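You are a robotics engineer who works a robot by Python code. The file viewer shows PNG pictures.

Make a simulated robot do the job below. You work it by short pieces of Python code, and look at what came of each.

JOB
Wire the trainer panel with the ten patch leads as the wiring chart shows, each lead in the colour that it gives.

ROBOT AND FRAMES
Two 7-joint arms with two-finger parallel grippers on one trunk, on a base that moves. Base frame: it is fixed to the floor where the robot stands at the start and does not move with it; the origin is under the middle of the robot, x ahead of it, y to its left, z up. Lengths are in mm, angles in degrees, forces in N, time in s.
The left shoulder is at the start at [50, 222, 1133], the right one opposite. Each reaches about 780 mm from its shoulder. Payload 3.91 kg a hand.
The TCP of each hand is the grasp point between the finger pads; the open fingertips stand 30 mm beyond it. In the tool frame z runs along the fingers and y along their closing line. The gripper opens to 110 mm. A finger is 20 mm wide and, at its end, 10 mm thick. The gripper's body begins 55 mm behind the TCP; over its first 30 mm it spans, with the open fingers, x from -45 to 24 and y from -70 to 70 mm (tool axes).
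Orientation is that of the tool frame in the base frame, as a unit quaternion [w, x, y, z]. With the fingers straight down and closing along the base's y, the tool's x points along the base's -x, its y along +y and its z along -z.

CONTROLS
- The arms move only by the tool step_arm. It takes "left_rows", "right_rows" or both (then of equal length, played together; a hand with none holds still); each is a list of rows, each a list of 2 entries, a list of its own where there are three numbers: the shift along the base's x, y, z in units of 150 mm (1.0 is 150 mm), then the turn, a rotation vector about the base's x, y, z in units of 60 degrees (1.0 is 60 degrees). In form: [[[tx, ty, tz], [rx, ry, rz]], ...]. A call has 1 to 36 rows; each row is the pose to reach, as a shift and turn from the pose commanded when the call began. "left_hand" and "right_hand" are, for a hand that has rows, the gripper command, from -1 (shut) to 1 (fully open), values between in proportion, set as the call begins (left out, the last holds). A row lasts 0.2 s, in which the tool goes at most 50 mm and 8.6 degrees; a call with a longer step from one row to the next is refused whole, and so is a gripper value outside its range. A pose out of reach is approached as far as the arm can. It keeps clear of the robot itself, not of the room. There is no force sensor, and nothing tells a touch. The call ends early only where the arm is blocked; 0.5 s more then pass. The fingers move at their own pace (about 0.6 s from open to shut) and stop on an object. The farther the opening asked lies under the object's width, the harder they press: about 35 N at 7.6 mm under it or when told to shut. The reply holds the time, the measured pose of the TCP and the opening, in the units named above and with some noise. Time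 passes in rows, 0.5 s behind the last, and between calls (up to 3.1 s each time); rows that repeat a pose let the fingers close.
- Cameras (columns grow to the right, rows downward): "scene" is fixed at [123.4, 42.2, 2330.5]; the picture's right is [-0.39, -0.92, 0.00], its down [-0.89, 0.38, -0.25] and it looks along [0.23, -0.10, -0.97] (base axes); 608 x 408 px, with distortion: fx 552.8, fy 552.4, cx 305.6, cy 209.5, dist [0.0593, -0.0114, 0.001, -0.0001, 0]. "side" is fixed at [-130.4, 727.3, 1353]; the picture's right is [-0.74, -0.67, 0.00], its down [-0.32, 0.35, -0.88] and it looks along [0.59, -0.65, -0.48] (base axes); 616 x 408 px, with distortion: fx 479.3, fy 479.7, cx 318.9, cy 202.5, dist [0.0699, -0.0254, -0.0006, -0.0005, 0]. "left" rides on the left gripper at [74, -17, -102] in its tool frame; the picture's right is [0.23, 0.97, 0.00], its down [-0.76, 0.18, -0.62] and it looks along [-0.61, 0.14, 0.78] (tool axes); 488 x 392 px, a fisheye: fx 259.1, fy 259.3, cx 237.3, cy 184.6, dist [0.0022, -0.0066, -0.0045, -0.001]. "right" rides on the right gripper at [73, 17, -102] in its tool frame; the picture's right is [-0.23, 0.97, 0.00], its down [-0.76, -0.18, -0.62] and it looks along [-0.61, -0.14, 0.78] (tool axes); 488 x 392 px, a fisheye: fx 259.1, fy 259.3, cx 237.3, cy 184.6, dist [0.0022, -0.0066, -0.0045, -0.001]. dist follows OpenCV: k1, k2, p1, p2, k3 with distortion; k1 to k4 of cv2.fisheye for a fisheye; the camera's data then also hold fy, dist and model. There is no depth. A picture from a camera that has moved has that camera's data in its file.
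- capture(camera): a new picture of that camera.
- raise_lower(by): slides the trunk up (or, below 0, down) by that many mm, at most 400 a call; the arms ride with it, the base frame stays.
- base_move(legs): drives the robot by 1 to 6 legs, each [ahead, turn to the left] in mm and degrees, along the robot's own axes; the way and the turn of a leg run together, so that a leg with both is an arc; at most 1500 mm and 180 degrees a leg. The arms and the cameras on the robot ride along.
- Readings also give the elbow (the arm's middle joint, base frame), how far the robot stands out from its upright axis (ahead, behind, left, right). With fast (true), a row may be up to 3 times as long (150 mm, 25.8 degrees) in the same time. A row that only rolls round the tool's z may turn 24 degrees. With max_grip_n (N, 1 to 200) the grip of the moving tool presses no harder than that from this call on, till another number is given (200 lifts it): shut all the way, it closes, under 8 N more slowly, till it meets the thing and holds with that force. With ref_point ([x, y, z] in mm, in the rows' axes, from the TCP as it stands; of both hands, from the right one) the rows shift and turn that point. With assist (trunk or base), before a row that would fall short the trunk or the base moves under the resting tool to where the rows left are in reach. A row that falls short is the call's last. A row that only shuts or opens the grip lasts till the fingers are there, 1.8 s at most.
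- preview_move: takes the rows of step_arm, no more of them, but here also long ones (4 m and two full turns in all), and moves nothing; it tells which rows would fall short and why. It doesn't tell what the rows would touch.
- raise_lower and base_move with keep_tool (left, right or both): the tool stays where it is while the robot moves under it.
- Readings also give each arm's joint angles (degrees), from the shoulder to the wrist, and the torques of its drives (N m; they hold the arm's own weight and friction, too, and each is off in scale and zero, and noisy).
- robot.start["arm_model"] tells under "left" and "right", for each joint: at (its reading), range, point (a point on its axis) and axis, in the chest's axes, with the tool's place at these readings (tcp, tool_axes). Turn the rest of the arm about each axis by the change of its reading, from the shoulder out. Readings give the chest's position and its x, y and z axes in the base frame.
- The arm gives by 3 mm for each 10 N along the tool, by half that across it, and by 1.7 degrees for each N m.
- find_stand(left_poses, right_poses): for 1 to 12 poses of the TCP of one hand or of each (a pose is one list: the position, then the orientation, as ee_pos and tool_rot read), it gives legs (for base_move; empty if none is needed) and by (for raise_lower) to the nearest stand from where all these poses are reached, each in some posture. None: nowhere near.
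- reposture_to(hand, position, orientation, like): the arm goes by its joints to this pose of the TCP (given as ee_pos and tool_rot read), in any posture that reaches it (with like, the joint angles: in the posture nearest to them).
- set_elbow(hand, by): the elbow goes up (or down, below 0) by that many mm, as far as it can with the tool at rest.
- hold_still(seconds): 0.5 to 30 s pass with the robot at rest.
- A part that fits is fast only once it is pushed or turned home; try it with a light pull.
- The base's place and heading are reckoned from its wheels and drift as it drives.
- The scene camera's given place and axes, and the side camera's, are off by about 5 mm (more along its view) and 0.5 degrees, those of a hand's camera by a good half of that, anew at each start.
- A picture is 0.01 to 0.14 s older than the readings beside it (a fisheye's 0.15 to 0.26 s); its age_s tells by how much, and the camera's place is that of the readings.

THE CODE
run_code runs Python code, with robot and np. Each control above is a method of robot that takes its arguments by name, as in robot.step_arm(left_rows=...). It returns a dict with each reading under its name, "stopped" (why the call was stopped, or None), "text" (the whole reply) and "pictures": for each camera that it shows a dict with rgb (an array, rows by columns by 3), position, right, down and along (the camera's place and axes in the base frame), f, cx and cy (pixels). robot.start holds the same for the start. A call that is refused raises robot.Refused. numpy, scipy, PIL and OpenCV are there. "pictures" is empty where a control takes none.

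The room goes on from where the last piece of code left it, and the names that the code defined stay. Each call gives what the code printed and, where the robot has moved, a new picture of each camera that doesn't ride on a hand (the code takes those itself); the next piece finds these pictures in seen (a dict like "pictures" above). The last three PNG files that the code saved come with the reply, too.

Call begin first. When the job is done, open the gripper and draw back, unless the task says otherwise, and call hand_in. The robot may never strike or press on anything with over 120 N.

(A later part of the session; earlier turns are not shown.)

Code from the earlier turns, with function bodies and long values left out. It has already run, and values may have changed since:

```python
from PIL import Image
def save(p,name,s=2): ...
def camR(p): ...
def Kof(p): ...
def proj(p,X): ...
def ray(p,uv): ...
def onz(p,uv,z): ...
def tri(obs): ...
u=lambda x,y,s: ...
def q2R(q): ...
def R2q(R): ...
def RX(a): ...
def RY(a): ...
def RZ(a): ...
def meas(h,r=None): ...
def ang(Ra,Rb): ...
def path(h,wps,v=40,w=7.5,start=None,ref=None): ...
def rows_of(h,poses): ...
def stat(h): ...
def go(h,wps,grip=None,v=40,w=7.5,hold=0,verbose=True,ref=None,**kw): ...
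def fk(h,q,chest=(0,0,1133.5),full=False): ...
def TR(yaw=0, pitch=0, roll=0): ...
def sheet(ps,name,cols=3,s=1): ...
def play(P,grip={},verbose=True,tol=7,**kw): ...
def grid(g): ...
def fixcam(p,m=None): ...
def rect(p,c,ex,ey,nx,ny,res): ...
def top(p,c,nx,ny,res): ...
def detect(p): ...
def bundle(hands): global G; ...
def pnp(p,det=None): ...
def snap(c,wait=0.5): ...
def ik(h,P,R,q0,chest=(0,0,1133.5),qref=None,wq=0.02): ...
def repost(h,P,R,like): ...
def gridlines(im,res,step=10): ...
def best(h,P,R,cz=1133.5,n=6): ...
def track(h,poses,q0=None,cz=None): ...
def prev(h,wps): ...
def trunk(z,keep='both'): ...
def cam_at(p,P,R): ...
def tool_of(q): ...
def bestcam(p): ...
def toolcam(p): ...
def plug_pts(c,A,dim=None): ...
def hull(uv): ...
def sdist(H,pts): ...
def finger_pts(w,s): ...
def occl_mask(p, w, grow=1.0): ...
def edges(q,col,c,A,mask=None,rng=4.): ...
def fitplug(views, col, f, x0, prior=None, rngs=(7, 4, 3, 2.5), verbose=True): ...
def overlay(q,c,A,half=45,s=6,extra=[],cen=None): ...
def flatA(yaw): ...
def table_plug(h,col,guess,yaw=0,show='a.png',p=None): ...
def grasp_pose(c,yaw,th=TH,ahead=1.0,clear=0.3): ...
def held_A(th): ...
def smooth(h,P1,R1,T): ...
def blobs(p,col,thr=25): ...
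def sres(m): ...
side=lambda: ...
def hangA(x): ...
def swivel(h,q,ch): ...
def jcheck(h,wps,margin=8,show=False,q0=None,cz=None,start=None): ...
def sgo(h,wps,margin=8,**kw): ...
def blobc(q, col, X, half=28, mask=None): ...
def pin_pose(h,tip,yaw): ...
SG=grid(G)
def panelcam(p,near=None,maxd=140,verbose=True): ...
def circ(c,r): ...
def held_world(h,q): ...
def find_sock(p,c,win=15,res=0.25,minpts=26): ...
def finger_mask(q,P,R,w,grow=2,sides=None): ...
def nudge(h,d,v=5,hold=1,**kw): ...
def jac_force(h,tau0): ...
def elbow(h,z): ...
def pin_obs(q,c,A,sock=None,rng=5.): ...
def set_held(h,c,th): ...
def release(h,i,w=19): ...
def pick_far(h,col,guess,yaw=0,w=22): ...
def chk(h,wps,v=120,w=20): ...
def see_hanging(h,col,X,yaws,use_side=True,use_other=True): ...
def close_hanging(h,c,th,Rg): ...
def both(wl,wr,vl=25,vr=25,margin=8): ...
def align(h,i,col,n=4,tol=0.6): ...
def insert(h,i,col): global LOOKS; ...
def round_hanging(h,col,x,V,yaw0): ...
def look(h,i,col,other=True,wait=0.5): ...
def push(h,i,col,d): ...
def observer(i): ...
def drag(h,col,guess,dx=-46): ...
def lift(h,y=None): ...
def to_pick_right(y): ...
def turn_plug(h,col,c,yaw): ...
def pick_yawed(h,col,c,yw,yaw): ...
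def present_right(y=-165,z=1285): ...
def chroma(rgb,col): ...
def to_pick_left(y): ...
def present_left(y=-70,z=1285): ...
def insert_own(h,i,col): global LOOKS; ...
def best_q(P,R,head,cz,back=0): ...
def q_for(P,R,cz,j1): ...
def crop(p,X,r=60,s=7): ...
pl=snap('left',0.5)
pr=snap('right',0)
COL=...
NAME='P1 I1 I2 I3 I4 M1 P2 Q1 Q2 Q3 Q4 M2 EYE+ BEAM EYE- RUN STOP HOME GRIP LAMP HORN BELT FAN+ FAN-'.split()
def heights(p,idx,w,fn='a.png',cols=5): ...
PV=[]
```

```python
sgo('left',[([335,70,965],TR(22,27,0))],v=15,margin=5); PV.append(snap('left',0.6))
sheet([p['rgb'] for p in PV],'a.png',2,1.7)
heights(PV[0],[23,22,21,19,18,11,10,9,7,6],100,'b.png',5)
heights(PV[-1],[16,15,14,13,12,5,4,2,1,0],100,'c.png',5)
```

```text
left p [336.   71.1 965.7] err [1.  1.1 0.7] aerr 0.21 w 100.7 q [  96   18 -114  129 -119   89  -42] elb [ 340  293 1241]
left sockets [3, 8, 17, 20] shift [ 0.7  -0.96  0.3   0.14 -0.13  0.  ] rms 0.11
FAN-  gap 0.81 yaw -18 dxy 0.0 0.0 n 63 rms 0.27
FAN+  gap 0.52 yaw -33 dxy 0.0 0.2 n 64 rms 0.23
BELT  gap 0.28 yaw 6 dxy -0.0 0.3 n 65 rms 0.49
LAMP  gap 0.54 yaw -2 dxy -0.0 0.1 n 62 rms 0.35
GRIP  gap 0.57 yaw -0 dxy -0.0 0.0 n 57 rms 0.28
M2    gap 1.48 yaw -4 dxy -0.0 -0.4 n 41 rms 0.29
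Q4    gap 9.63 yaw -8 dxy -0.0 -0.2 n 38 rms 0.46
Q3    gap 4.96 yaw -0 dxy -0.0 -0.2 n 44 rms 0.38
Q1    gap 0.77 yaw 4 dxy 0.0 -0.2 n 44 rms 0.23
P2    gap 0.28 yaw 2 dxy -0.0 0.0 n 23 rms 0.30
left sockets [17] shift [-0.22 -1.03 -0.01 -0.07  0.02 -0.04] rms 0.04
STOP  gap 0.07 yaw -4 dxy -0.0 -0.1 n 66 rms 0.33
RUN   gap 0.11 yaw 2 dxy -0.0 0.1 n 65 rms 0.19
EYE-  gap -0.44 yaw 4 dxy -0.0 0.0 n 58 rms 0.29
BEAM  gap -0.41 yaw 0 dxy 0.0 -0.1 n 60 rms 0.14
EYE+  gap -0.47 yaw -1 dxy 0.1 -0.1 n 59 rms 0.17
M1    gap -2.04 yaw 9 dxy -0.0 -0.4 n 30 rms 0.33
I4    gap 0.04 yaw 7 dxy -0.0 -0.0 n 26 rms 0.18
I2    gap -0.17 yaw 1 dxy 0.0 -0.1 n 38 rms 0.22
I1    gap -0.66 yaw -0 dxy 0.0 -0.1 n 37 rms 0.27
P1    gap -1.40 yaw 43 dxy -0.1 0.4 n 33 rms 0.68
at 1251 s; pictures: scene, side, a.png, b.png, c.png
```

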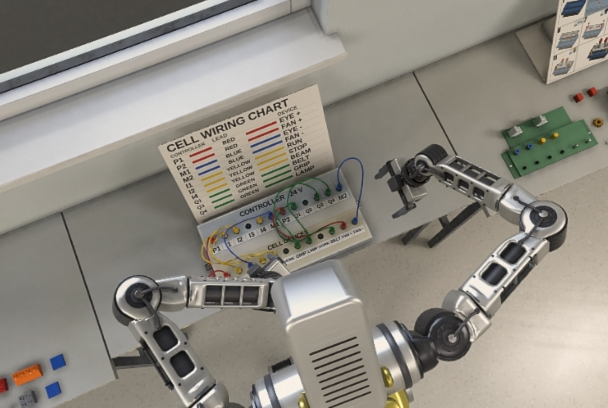

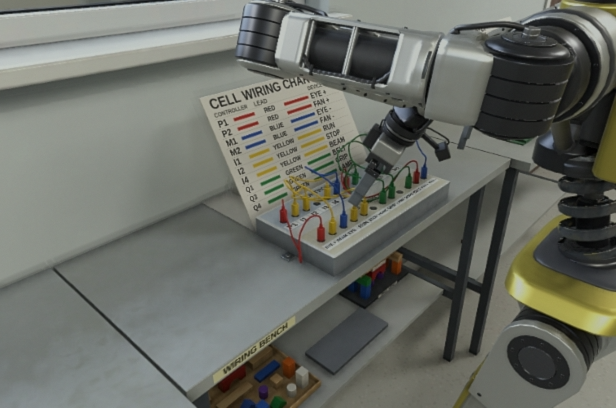

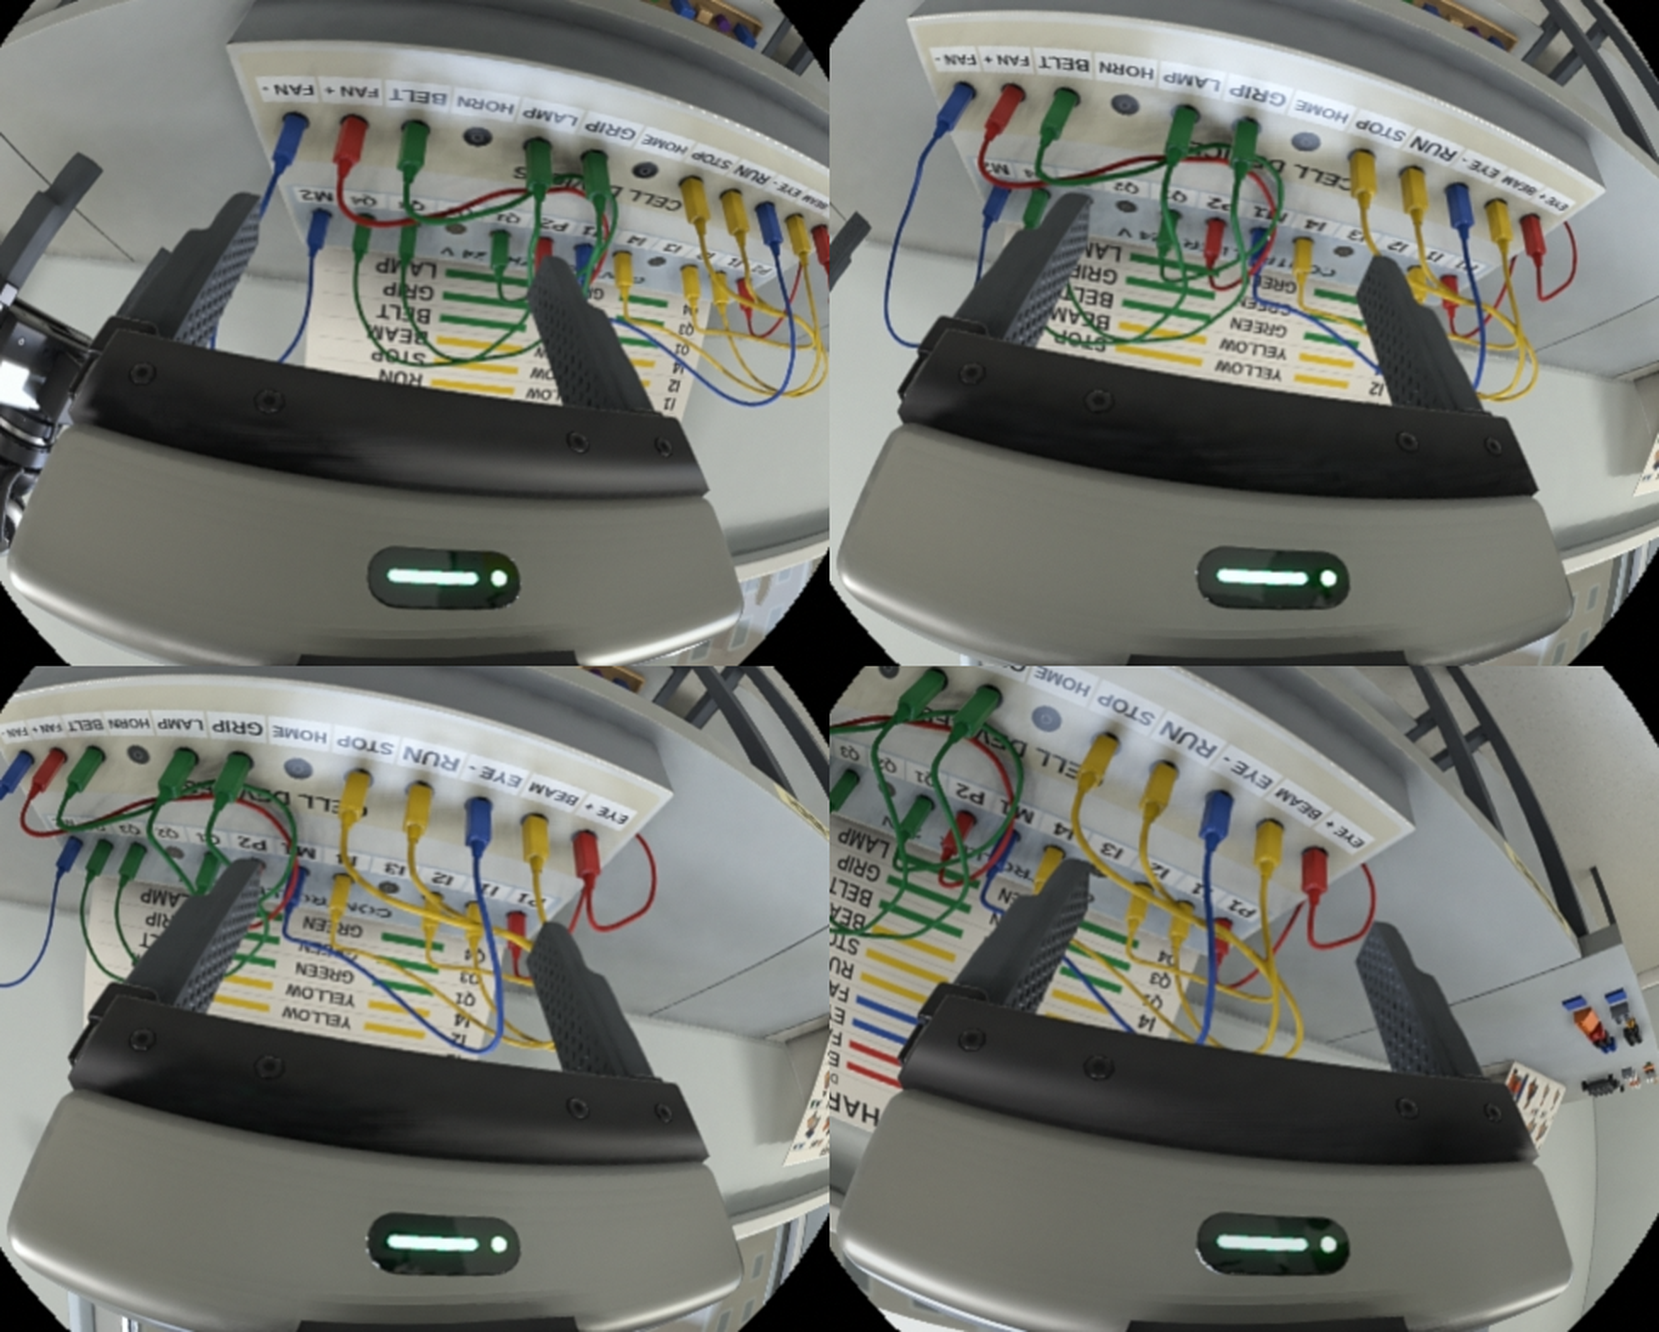

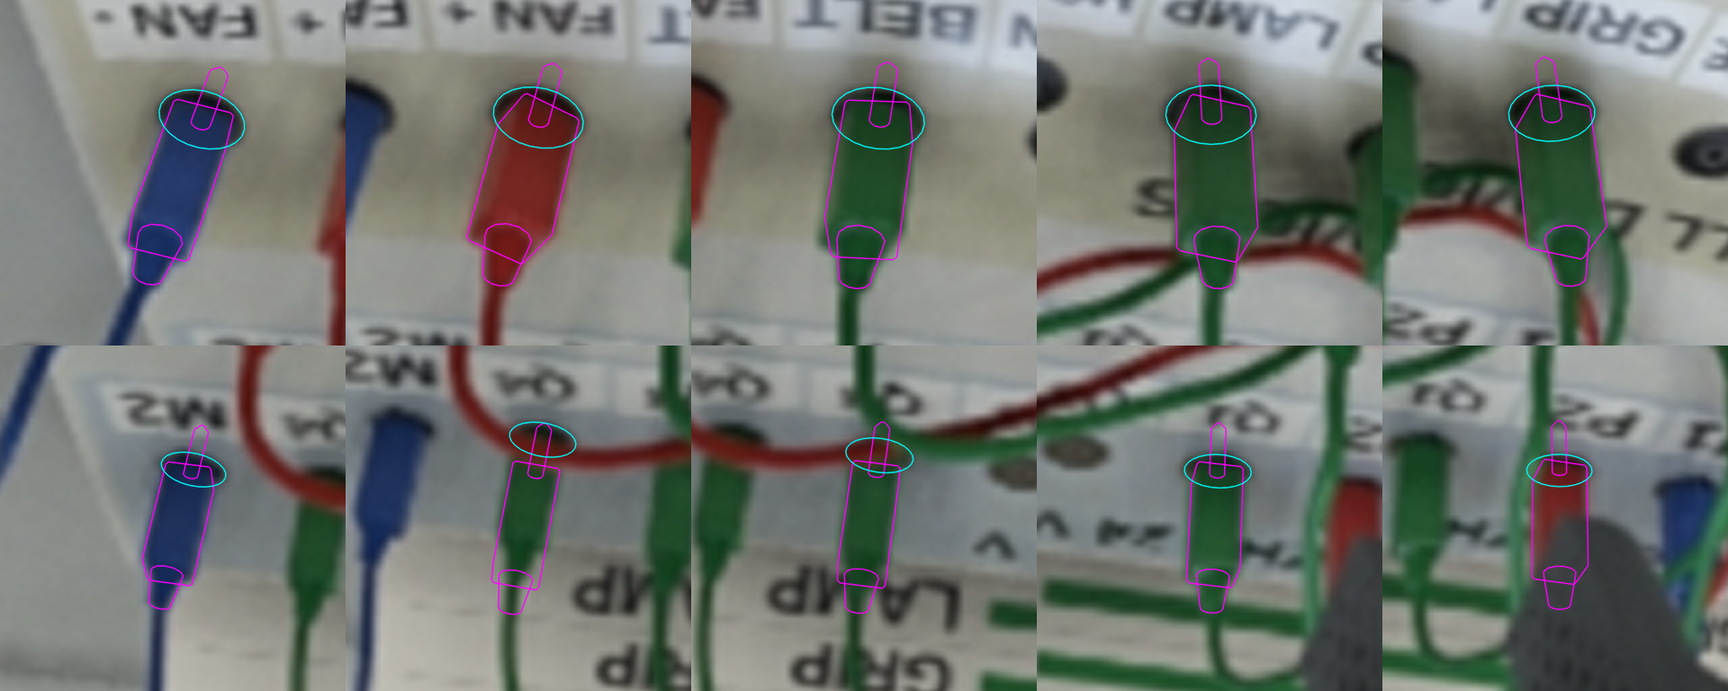

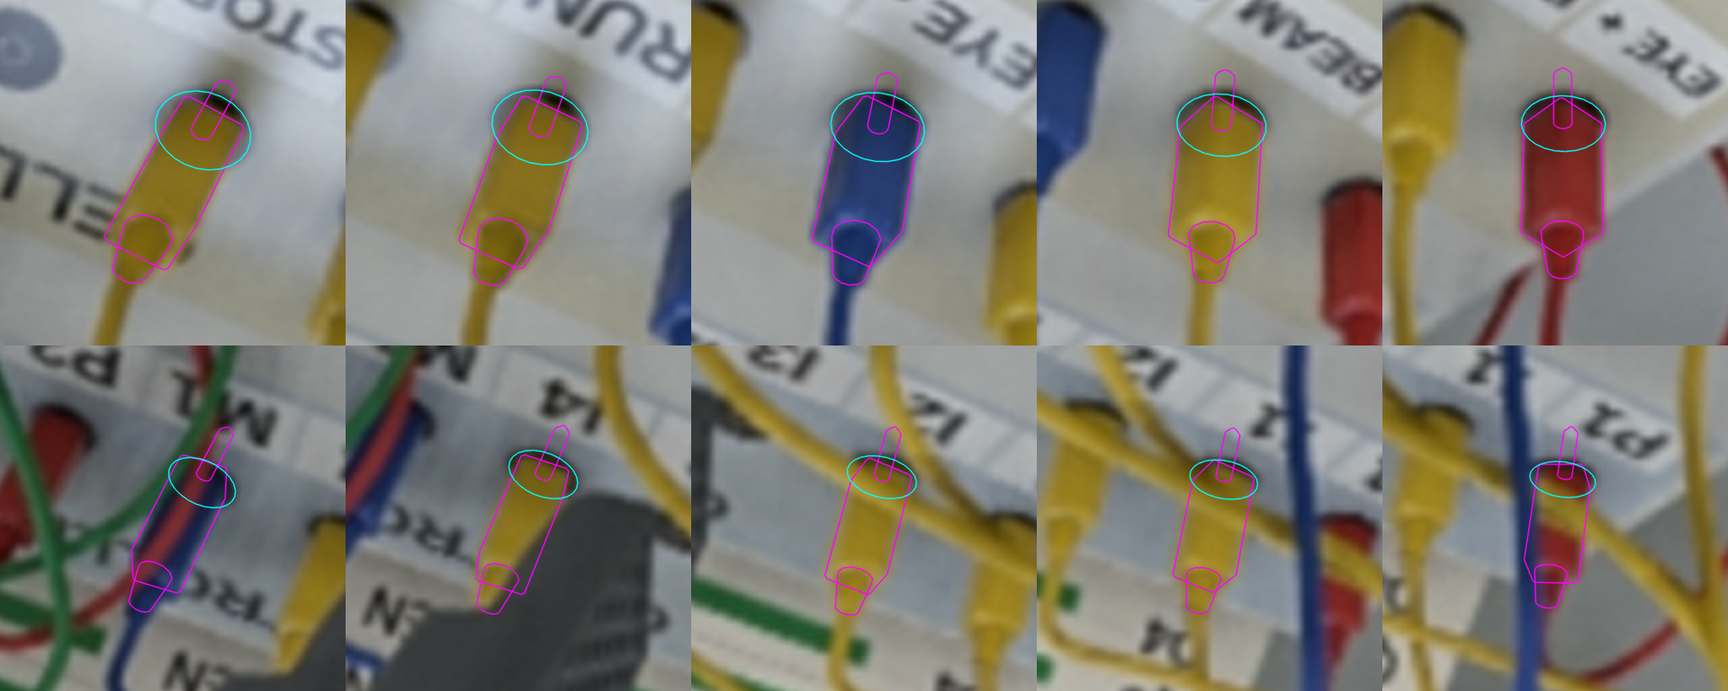

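```python
heights(PV[2],[11,10,9,4,0],100,'b.png',5)
sgo('left',[([335,30,1010],TR(5,22,0)),([380,-35,1090],TR(0,14,0))],grip=110,v=20,margin=5)
p=snap('left',0.6)
Image.fromarray(p['rgb'][:270,40:470]).rotate(180).resize((1720,1080),Image.BICUBIC).save('a.png')
heights(p,[11,10,9,7,6,5,4,2,1,0],110,'c.png',5)
```

```text
left sockets [3, 17, 20] shift [-0.12 -0.58  0.8   0.11 -0.15 -0.06] rms 0.12
M2    gap 1.36 yaw -18 dxy -0.1 -0.1 n 36 rms 0.18
Q4    gap 1.63 yaw -18 dxy -0.1 -0.1 n 39 rms 0.25
Q3    gap 1.23 yaw -12 dxy -0.0 -0.1 n 40 rms 0.24
I4    gap 0.16 yaw 3 dxy -0.0 -0.1 n 44 rms 0.19
P1    gap -0.26 yaw 1 dxy -0.0 0.1 n 35 rms 0.28
left p [ 380.8  -34.6 1090.6] err [0.8 0.4 0.6] aerr 0.50 w 109.8 q [105  10 -94 106 -90  86 -85] elb [ 337  253 1297]
left sockets [3, 8, 17, 20] shift [ 0.2  -0.65  0.98 -0.04 -0.08  0.01] rms 0.09
M2    gap 1.53 yaw -13 dxy 0.0 0.0 n 28 rms 0.14
Q4    gap 0.42 yaw -8 dxy 0.0 0.0 n 29 rms 0.22
Q3    gap 0.52 yaw -9 dxy 0.0 0.0 n 27 rms 0.18
Q1    gap 1.45 yaw -9 dxy -0.0 -0.1 n 22 rms 0.25
P2    gap -0.16 yaw 2 dxy 0.0 0.0 n 24 rms 0.14
M1    gap 3.11 yaw -12 dxy -0.0 0.0 n 13 rms 0.17
I4    gap -0.30 yaw 6 dxy -0.0 0.0 n 27 rms 0.22
I2    gap -0.91 yaw 3 dxy -0.0 0.0 n 28 rms 0.15
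I1    gap -0.79 yaw 2 dxy 0.0 -0.0 n 27 rms 0.15
P1    gap -1.12 yaw 17 dxy 0.0 -0.0 n 26 rms 0.13
at 1254 s; pictures: scene, side, b.png, a.png, c.png
```

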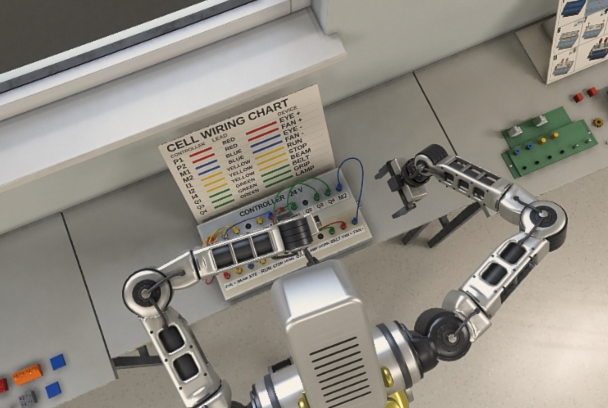

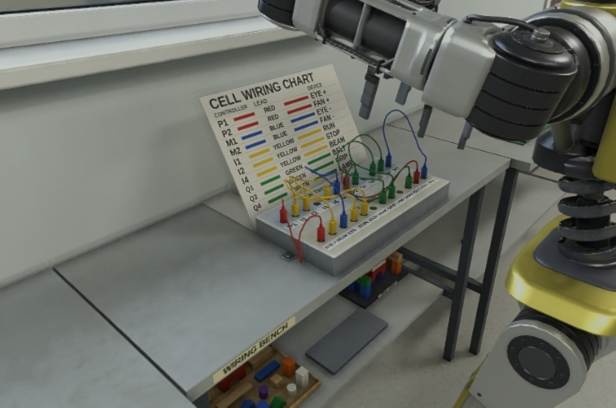

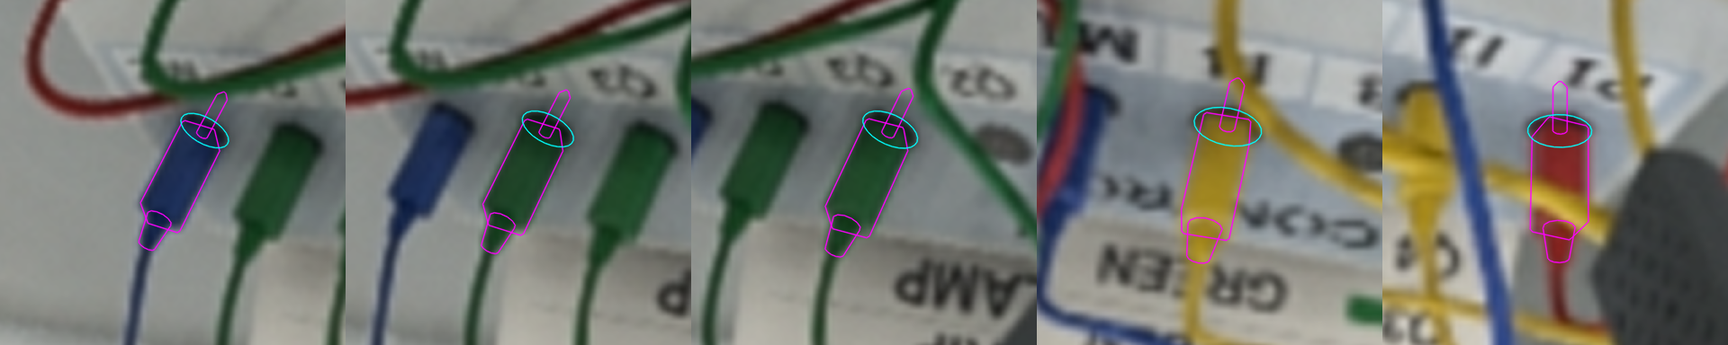

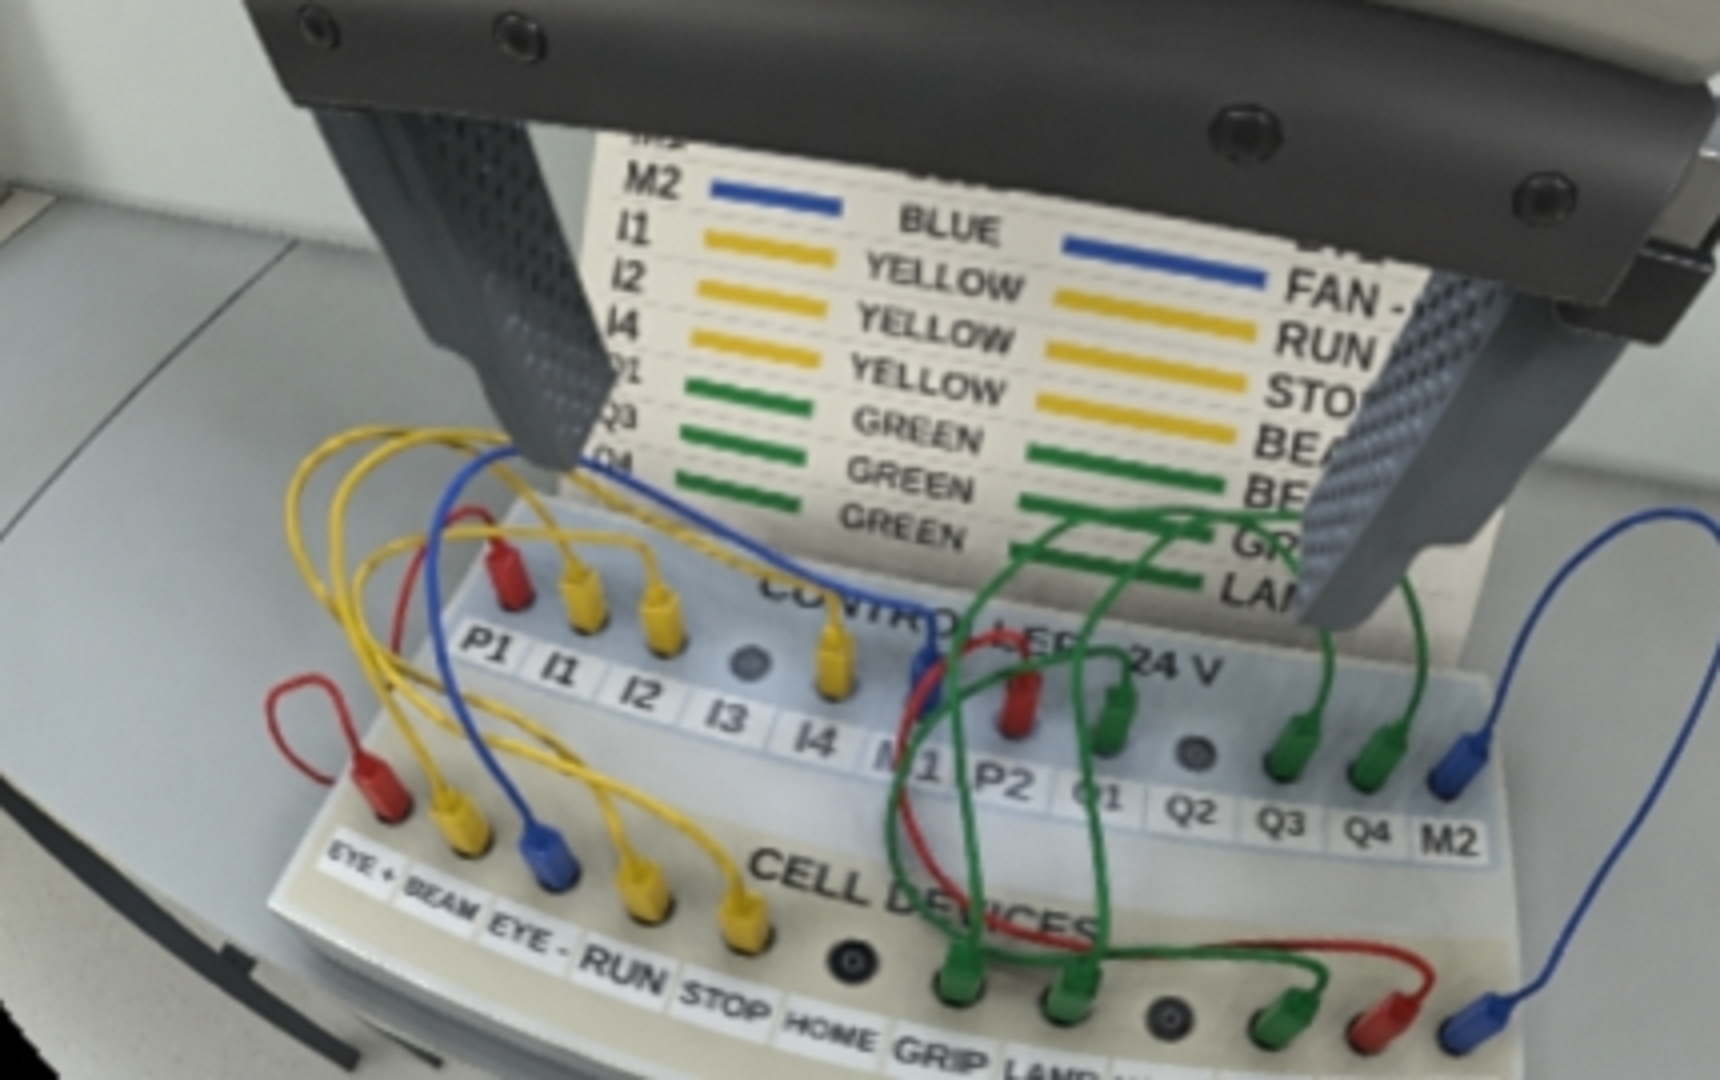

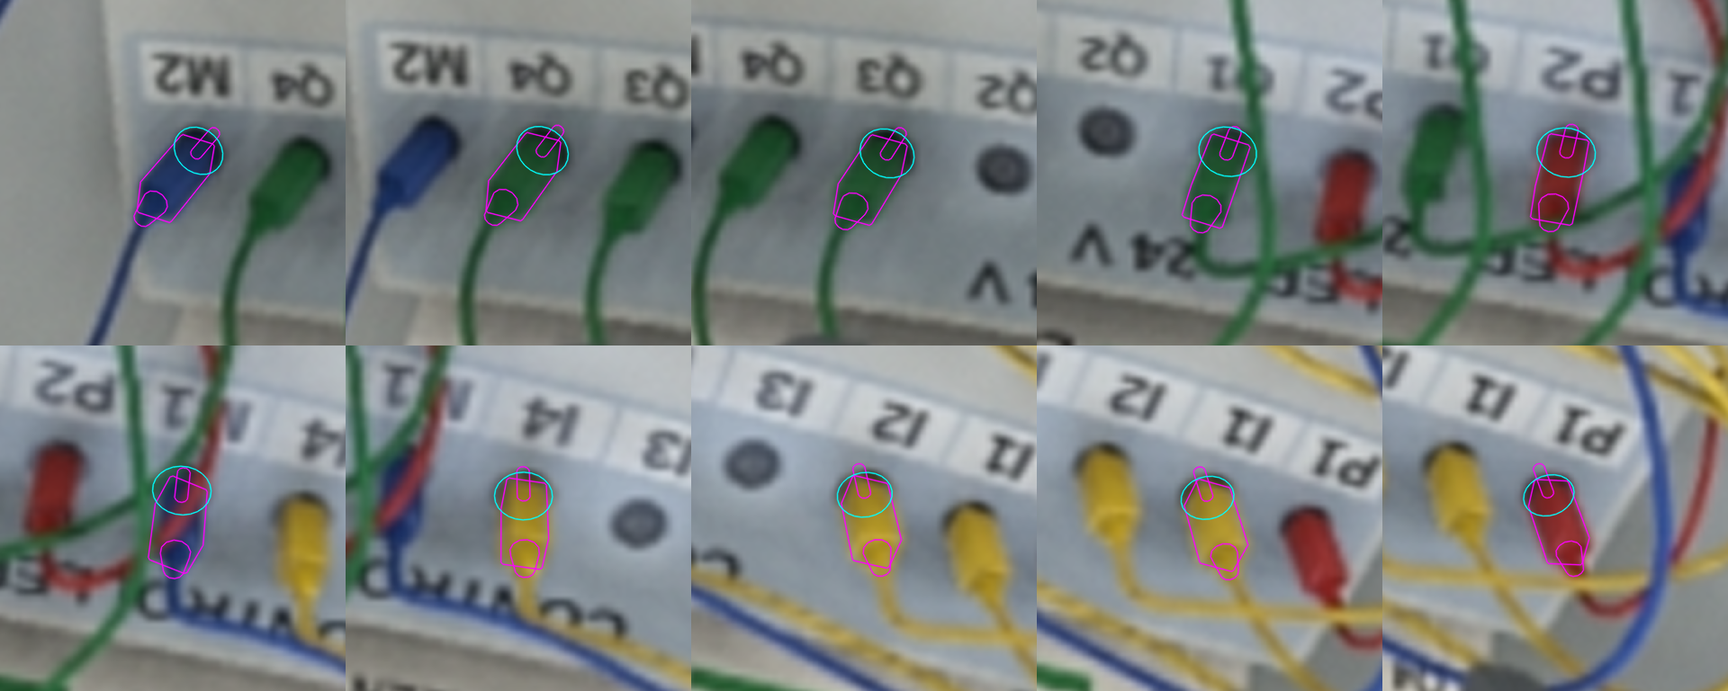

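```python
sgo('right',[([400,-390,960],TR(92,20,0)),([390,-400,1080],TR(100,12,0))],grip=110,v=25)
sgo('left',[([390,60,1130],TR(0,5,0)),([400,330,1120],TR(15,3,0))],v=30)
robot.hold_still(seconds=8)
s=snap('side',0); sc=snap('scene',0)
Image.fromarray(s['rgb'][55:290,180:470]).resize((1450,1175),Image.BICUBIC).save('a.png')
Image.fromarray(sc['rgb'][75:315,140:400]).resize((1300,1200),Image.BICUBIC).save('b.png')
st=robot.start['pictures']
sheet([st['scene']['rgb'],sc['rgb']],'c.png',2,1.4)
```

```text
right p [ 390.8 -399.5 1081.9] err [0.8 0.5 1.9] aerr 0.44 w 109.8 q [ 115   79 -110   98  -73   93  100] elb [ 122 -514 1246]
left p [ 399.1  332.6 1118.5] err [-0.9  2.6 -1.5] aerr 0.59 w 109.8 q [ 106   71  -92  110  -83   99 -126] elb [ 162  496 1253]
at 1267 s; pictures: scene, side, a.png, b.png, c.png
```

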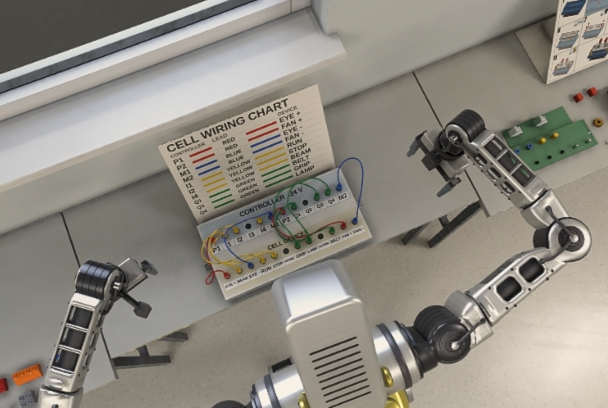

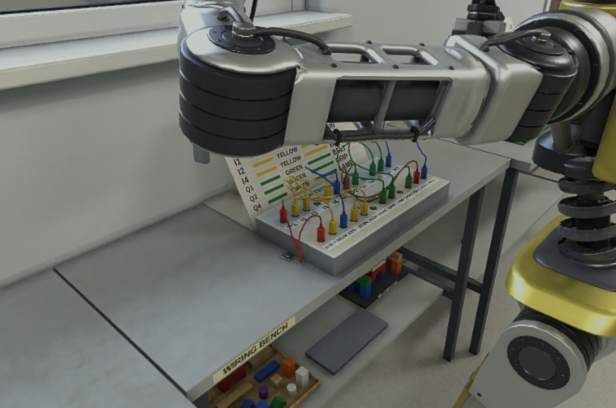

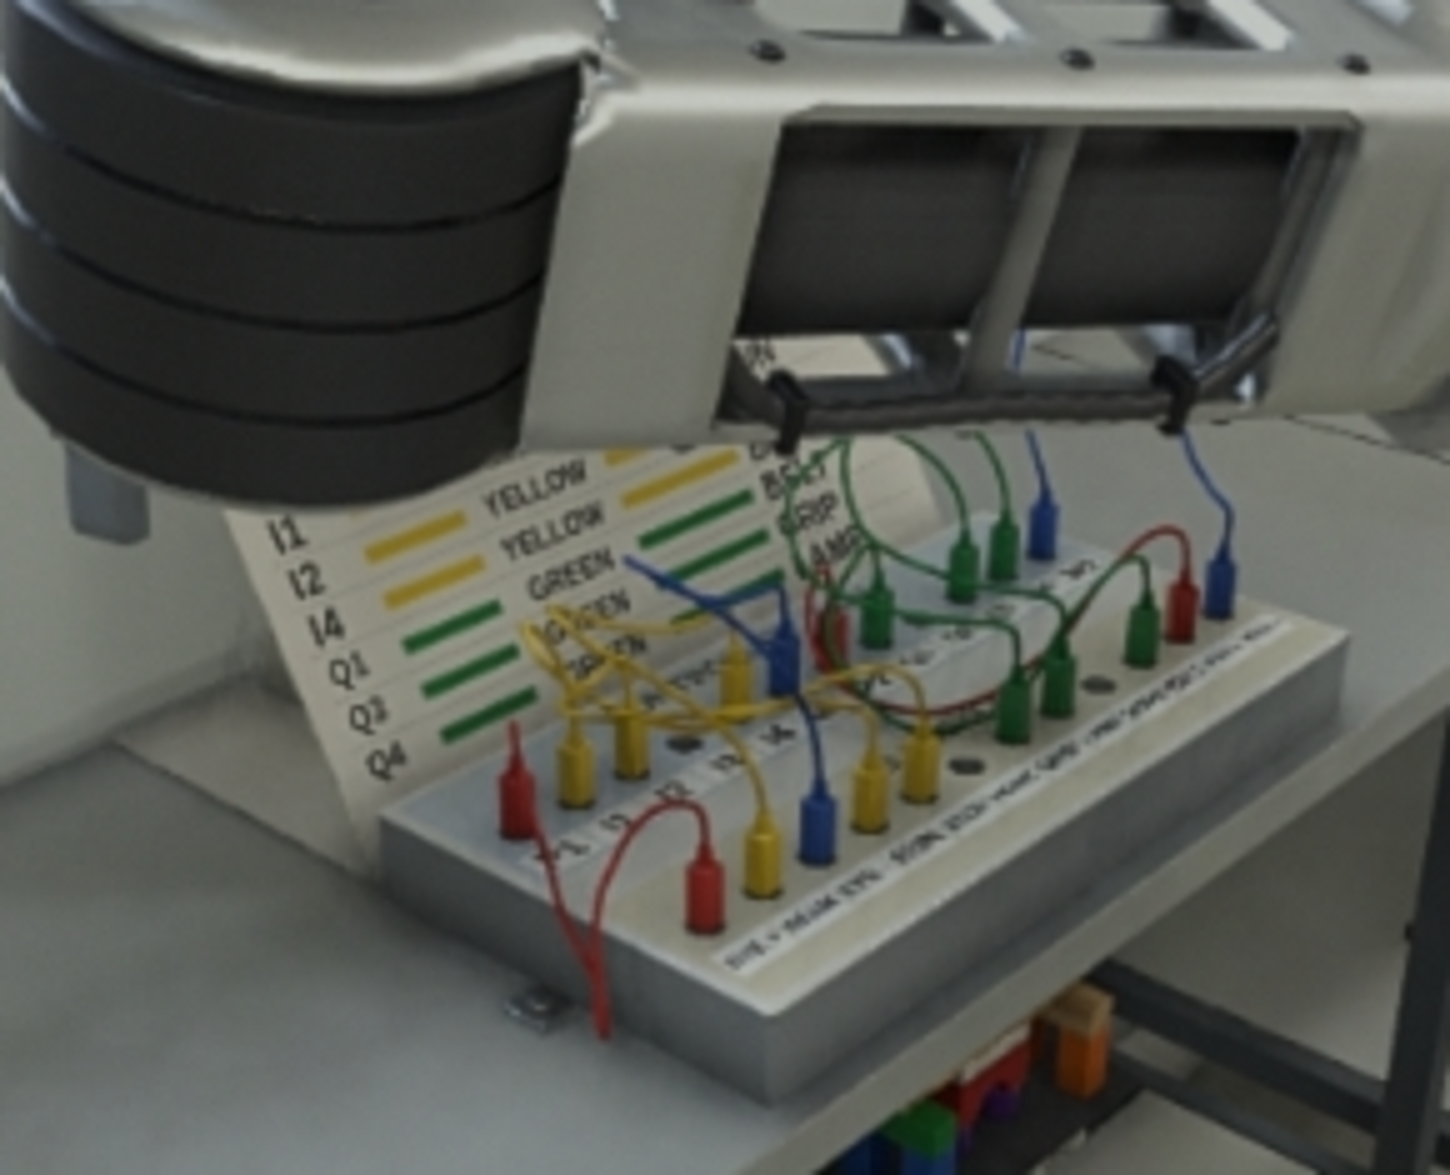

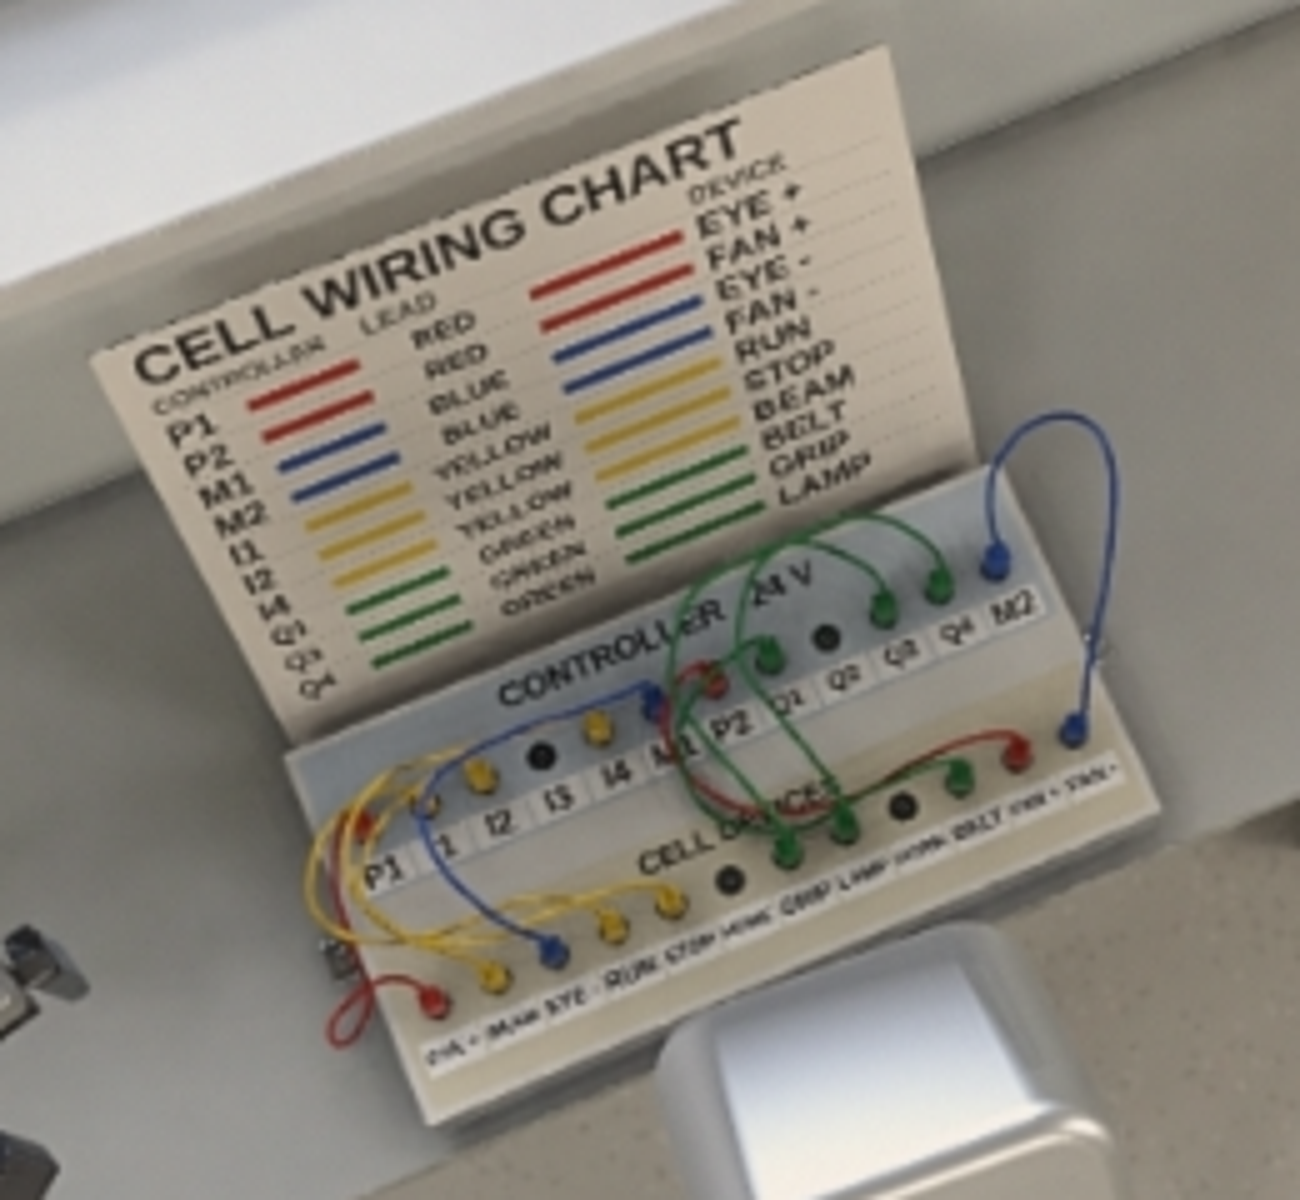

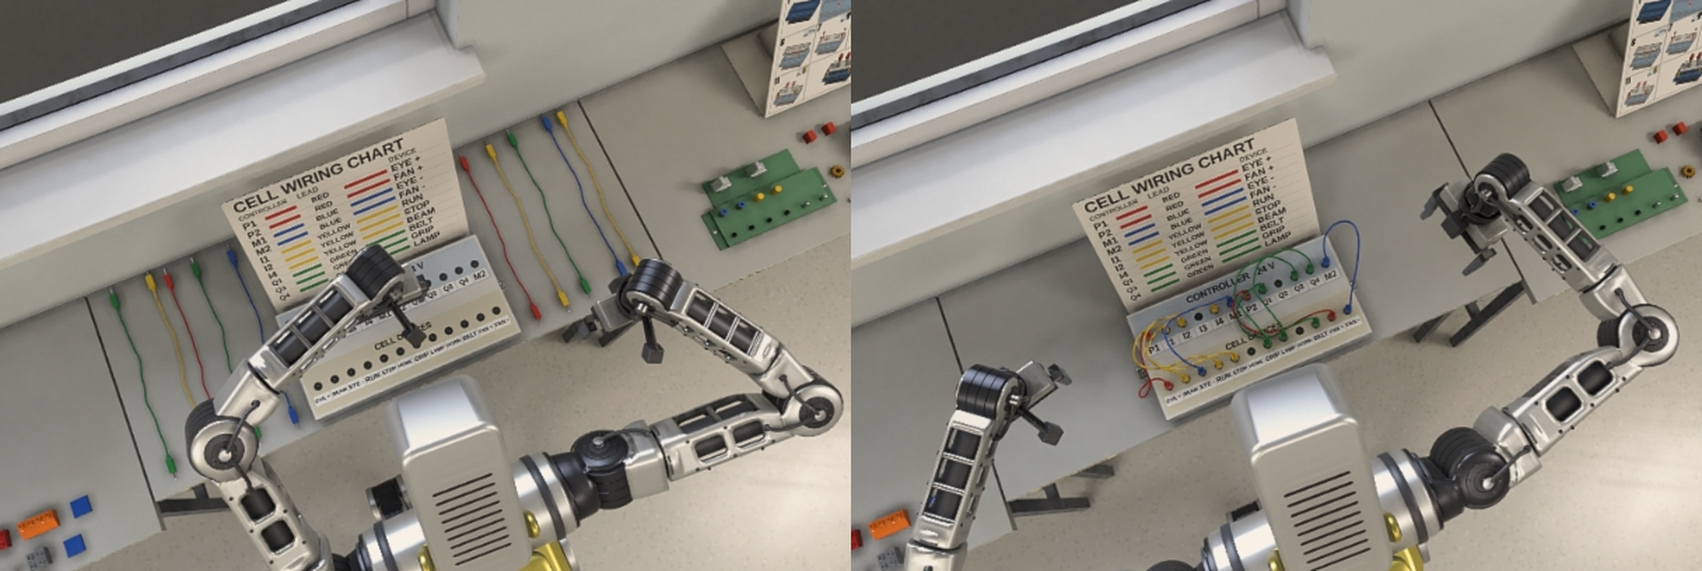

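Request:
hand_in()

```text
Handed in.
```

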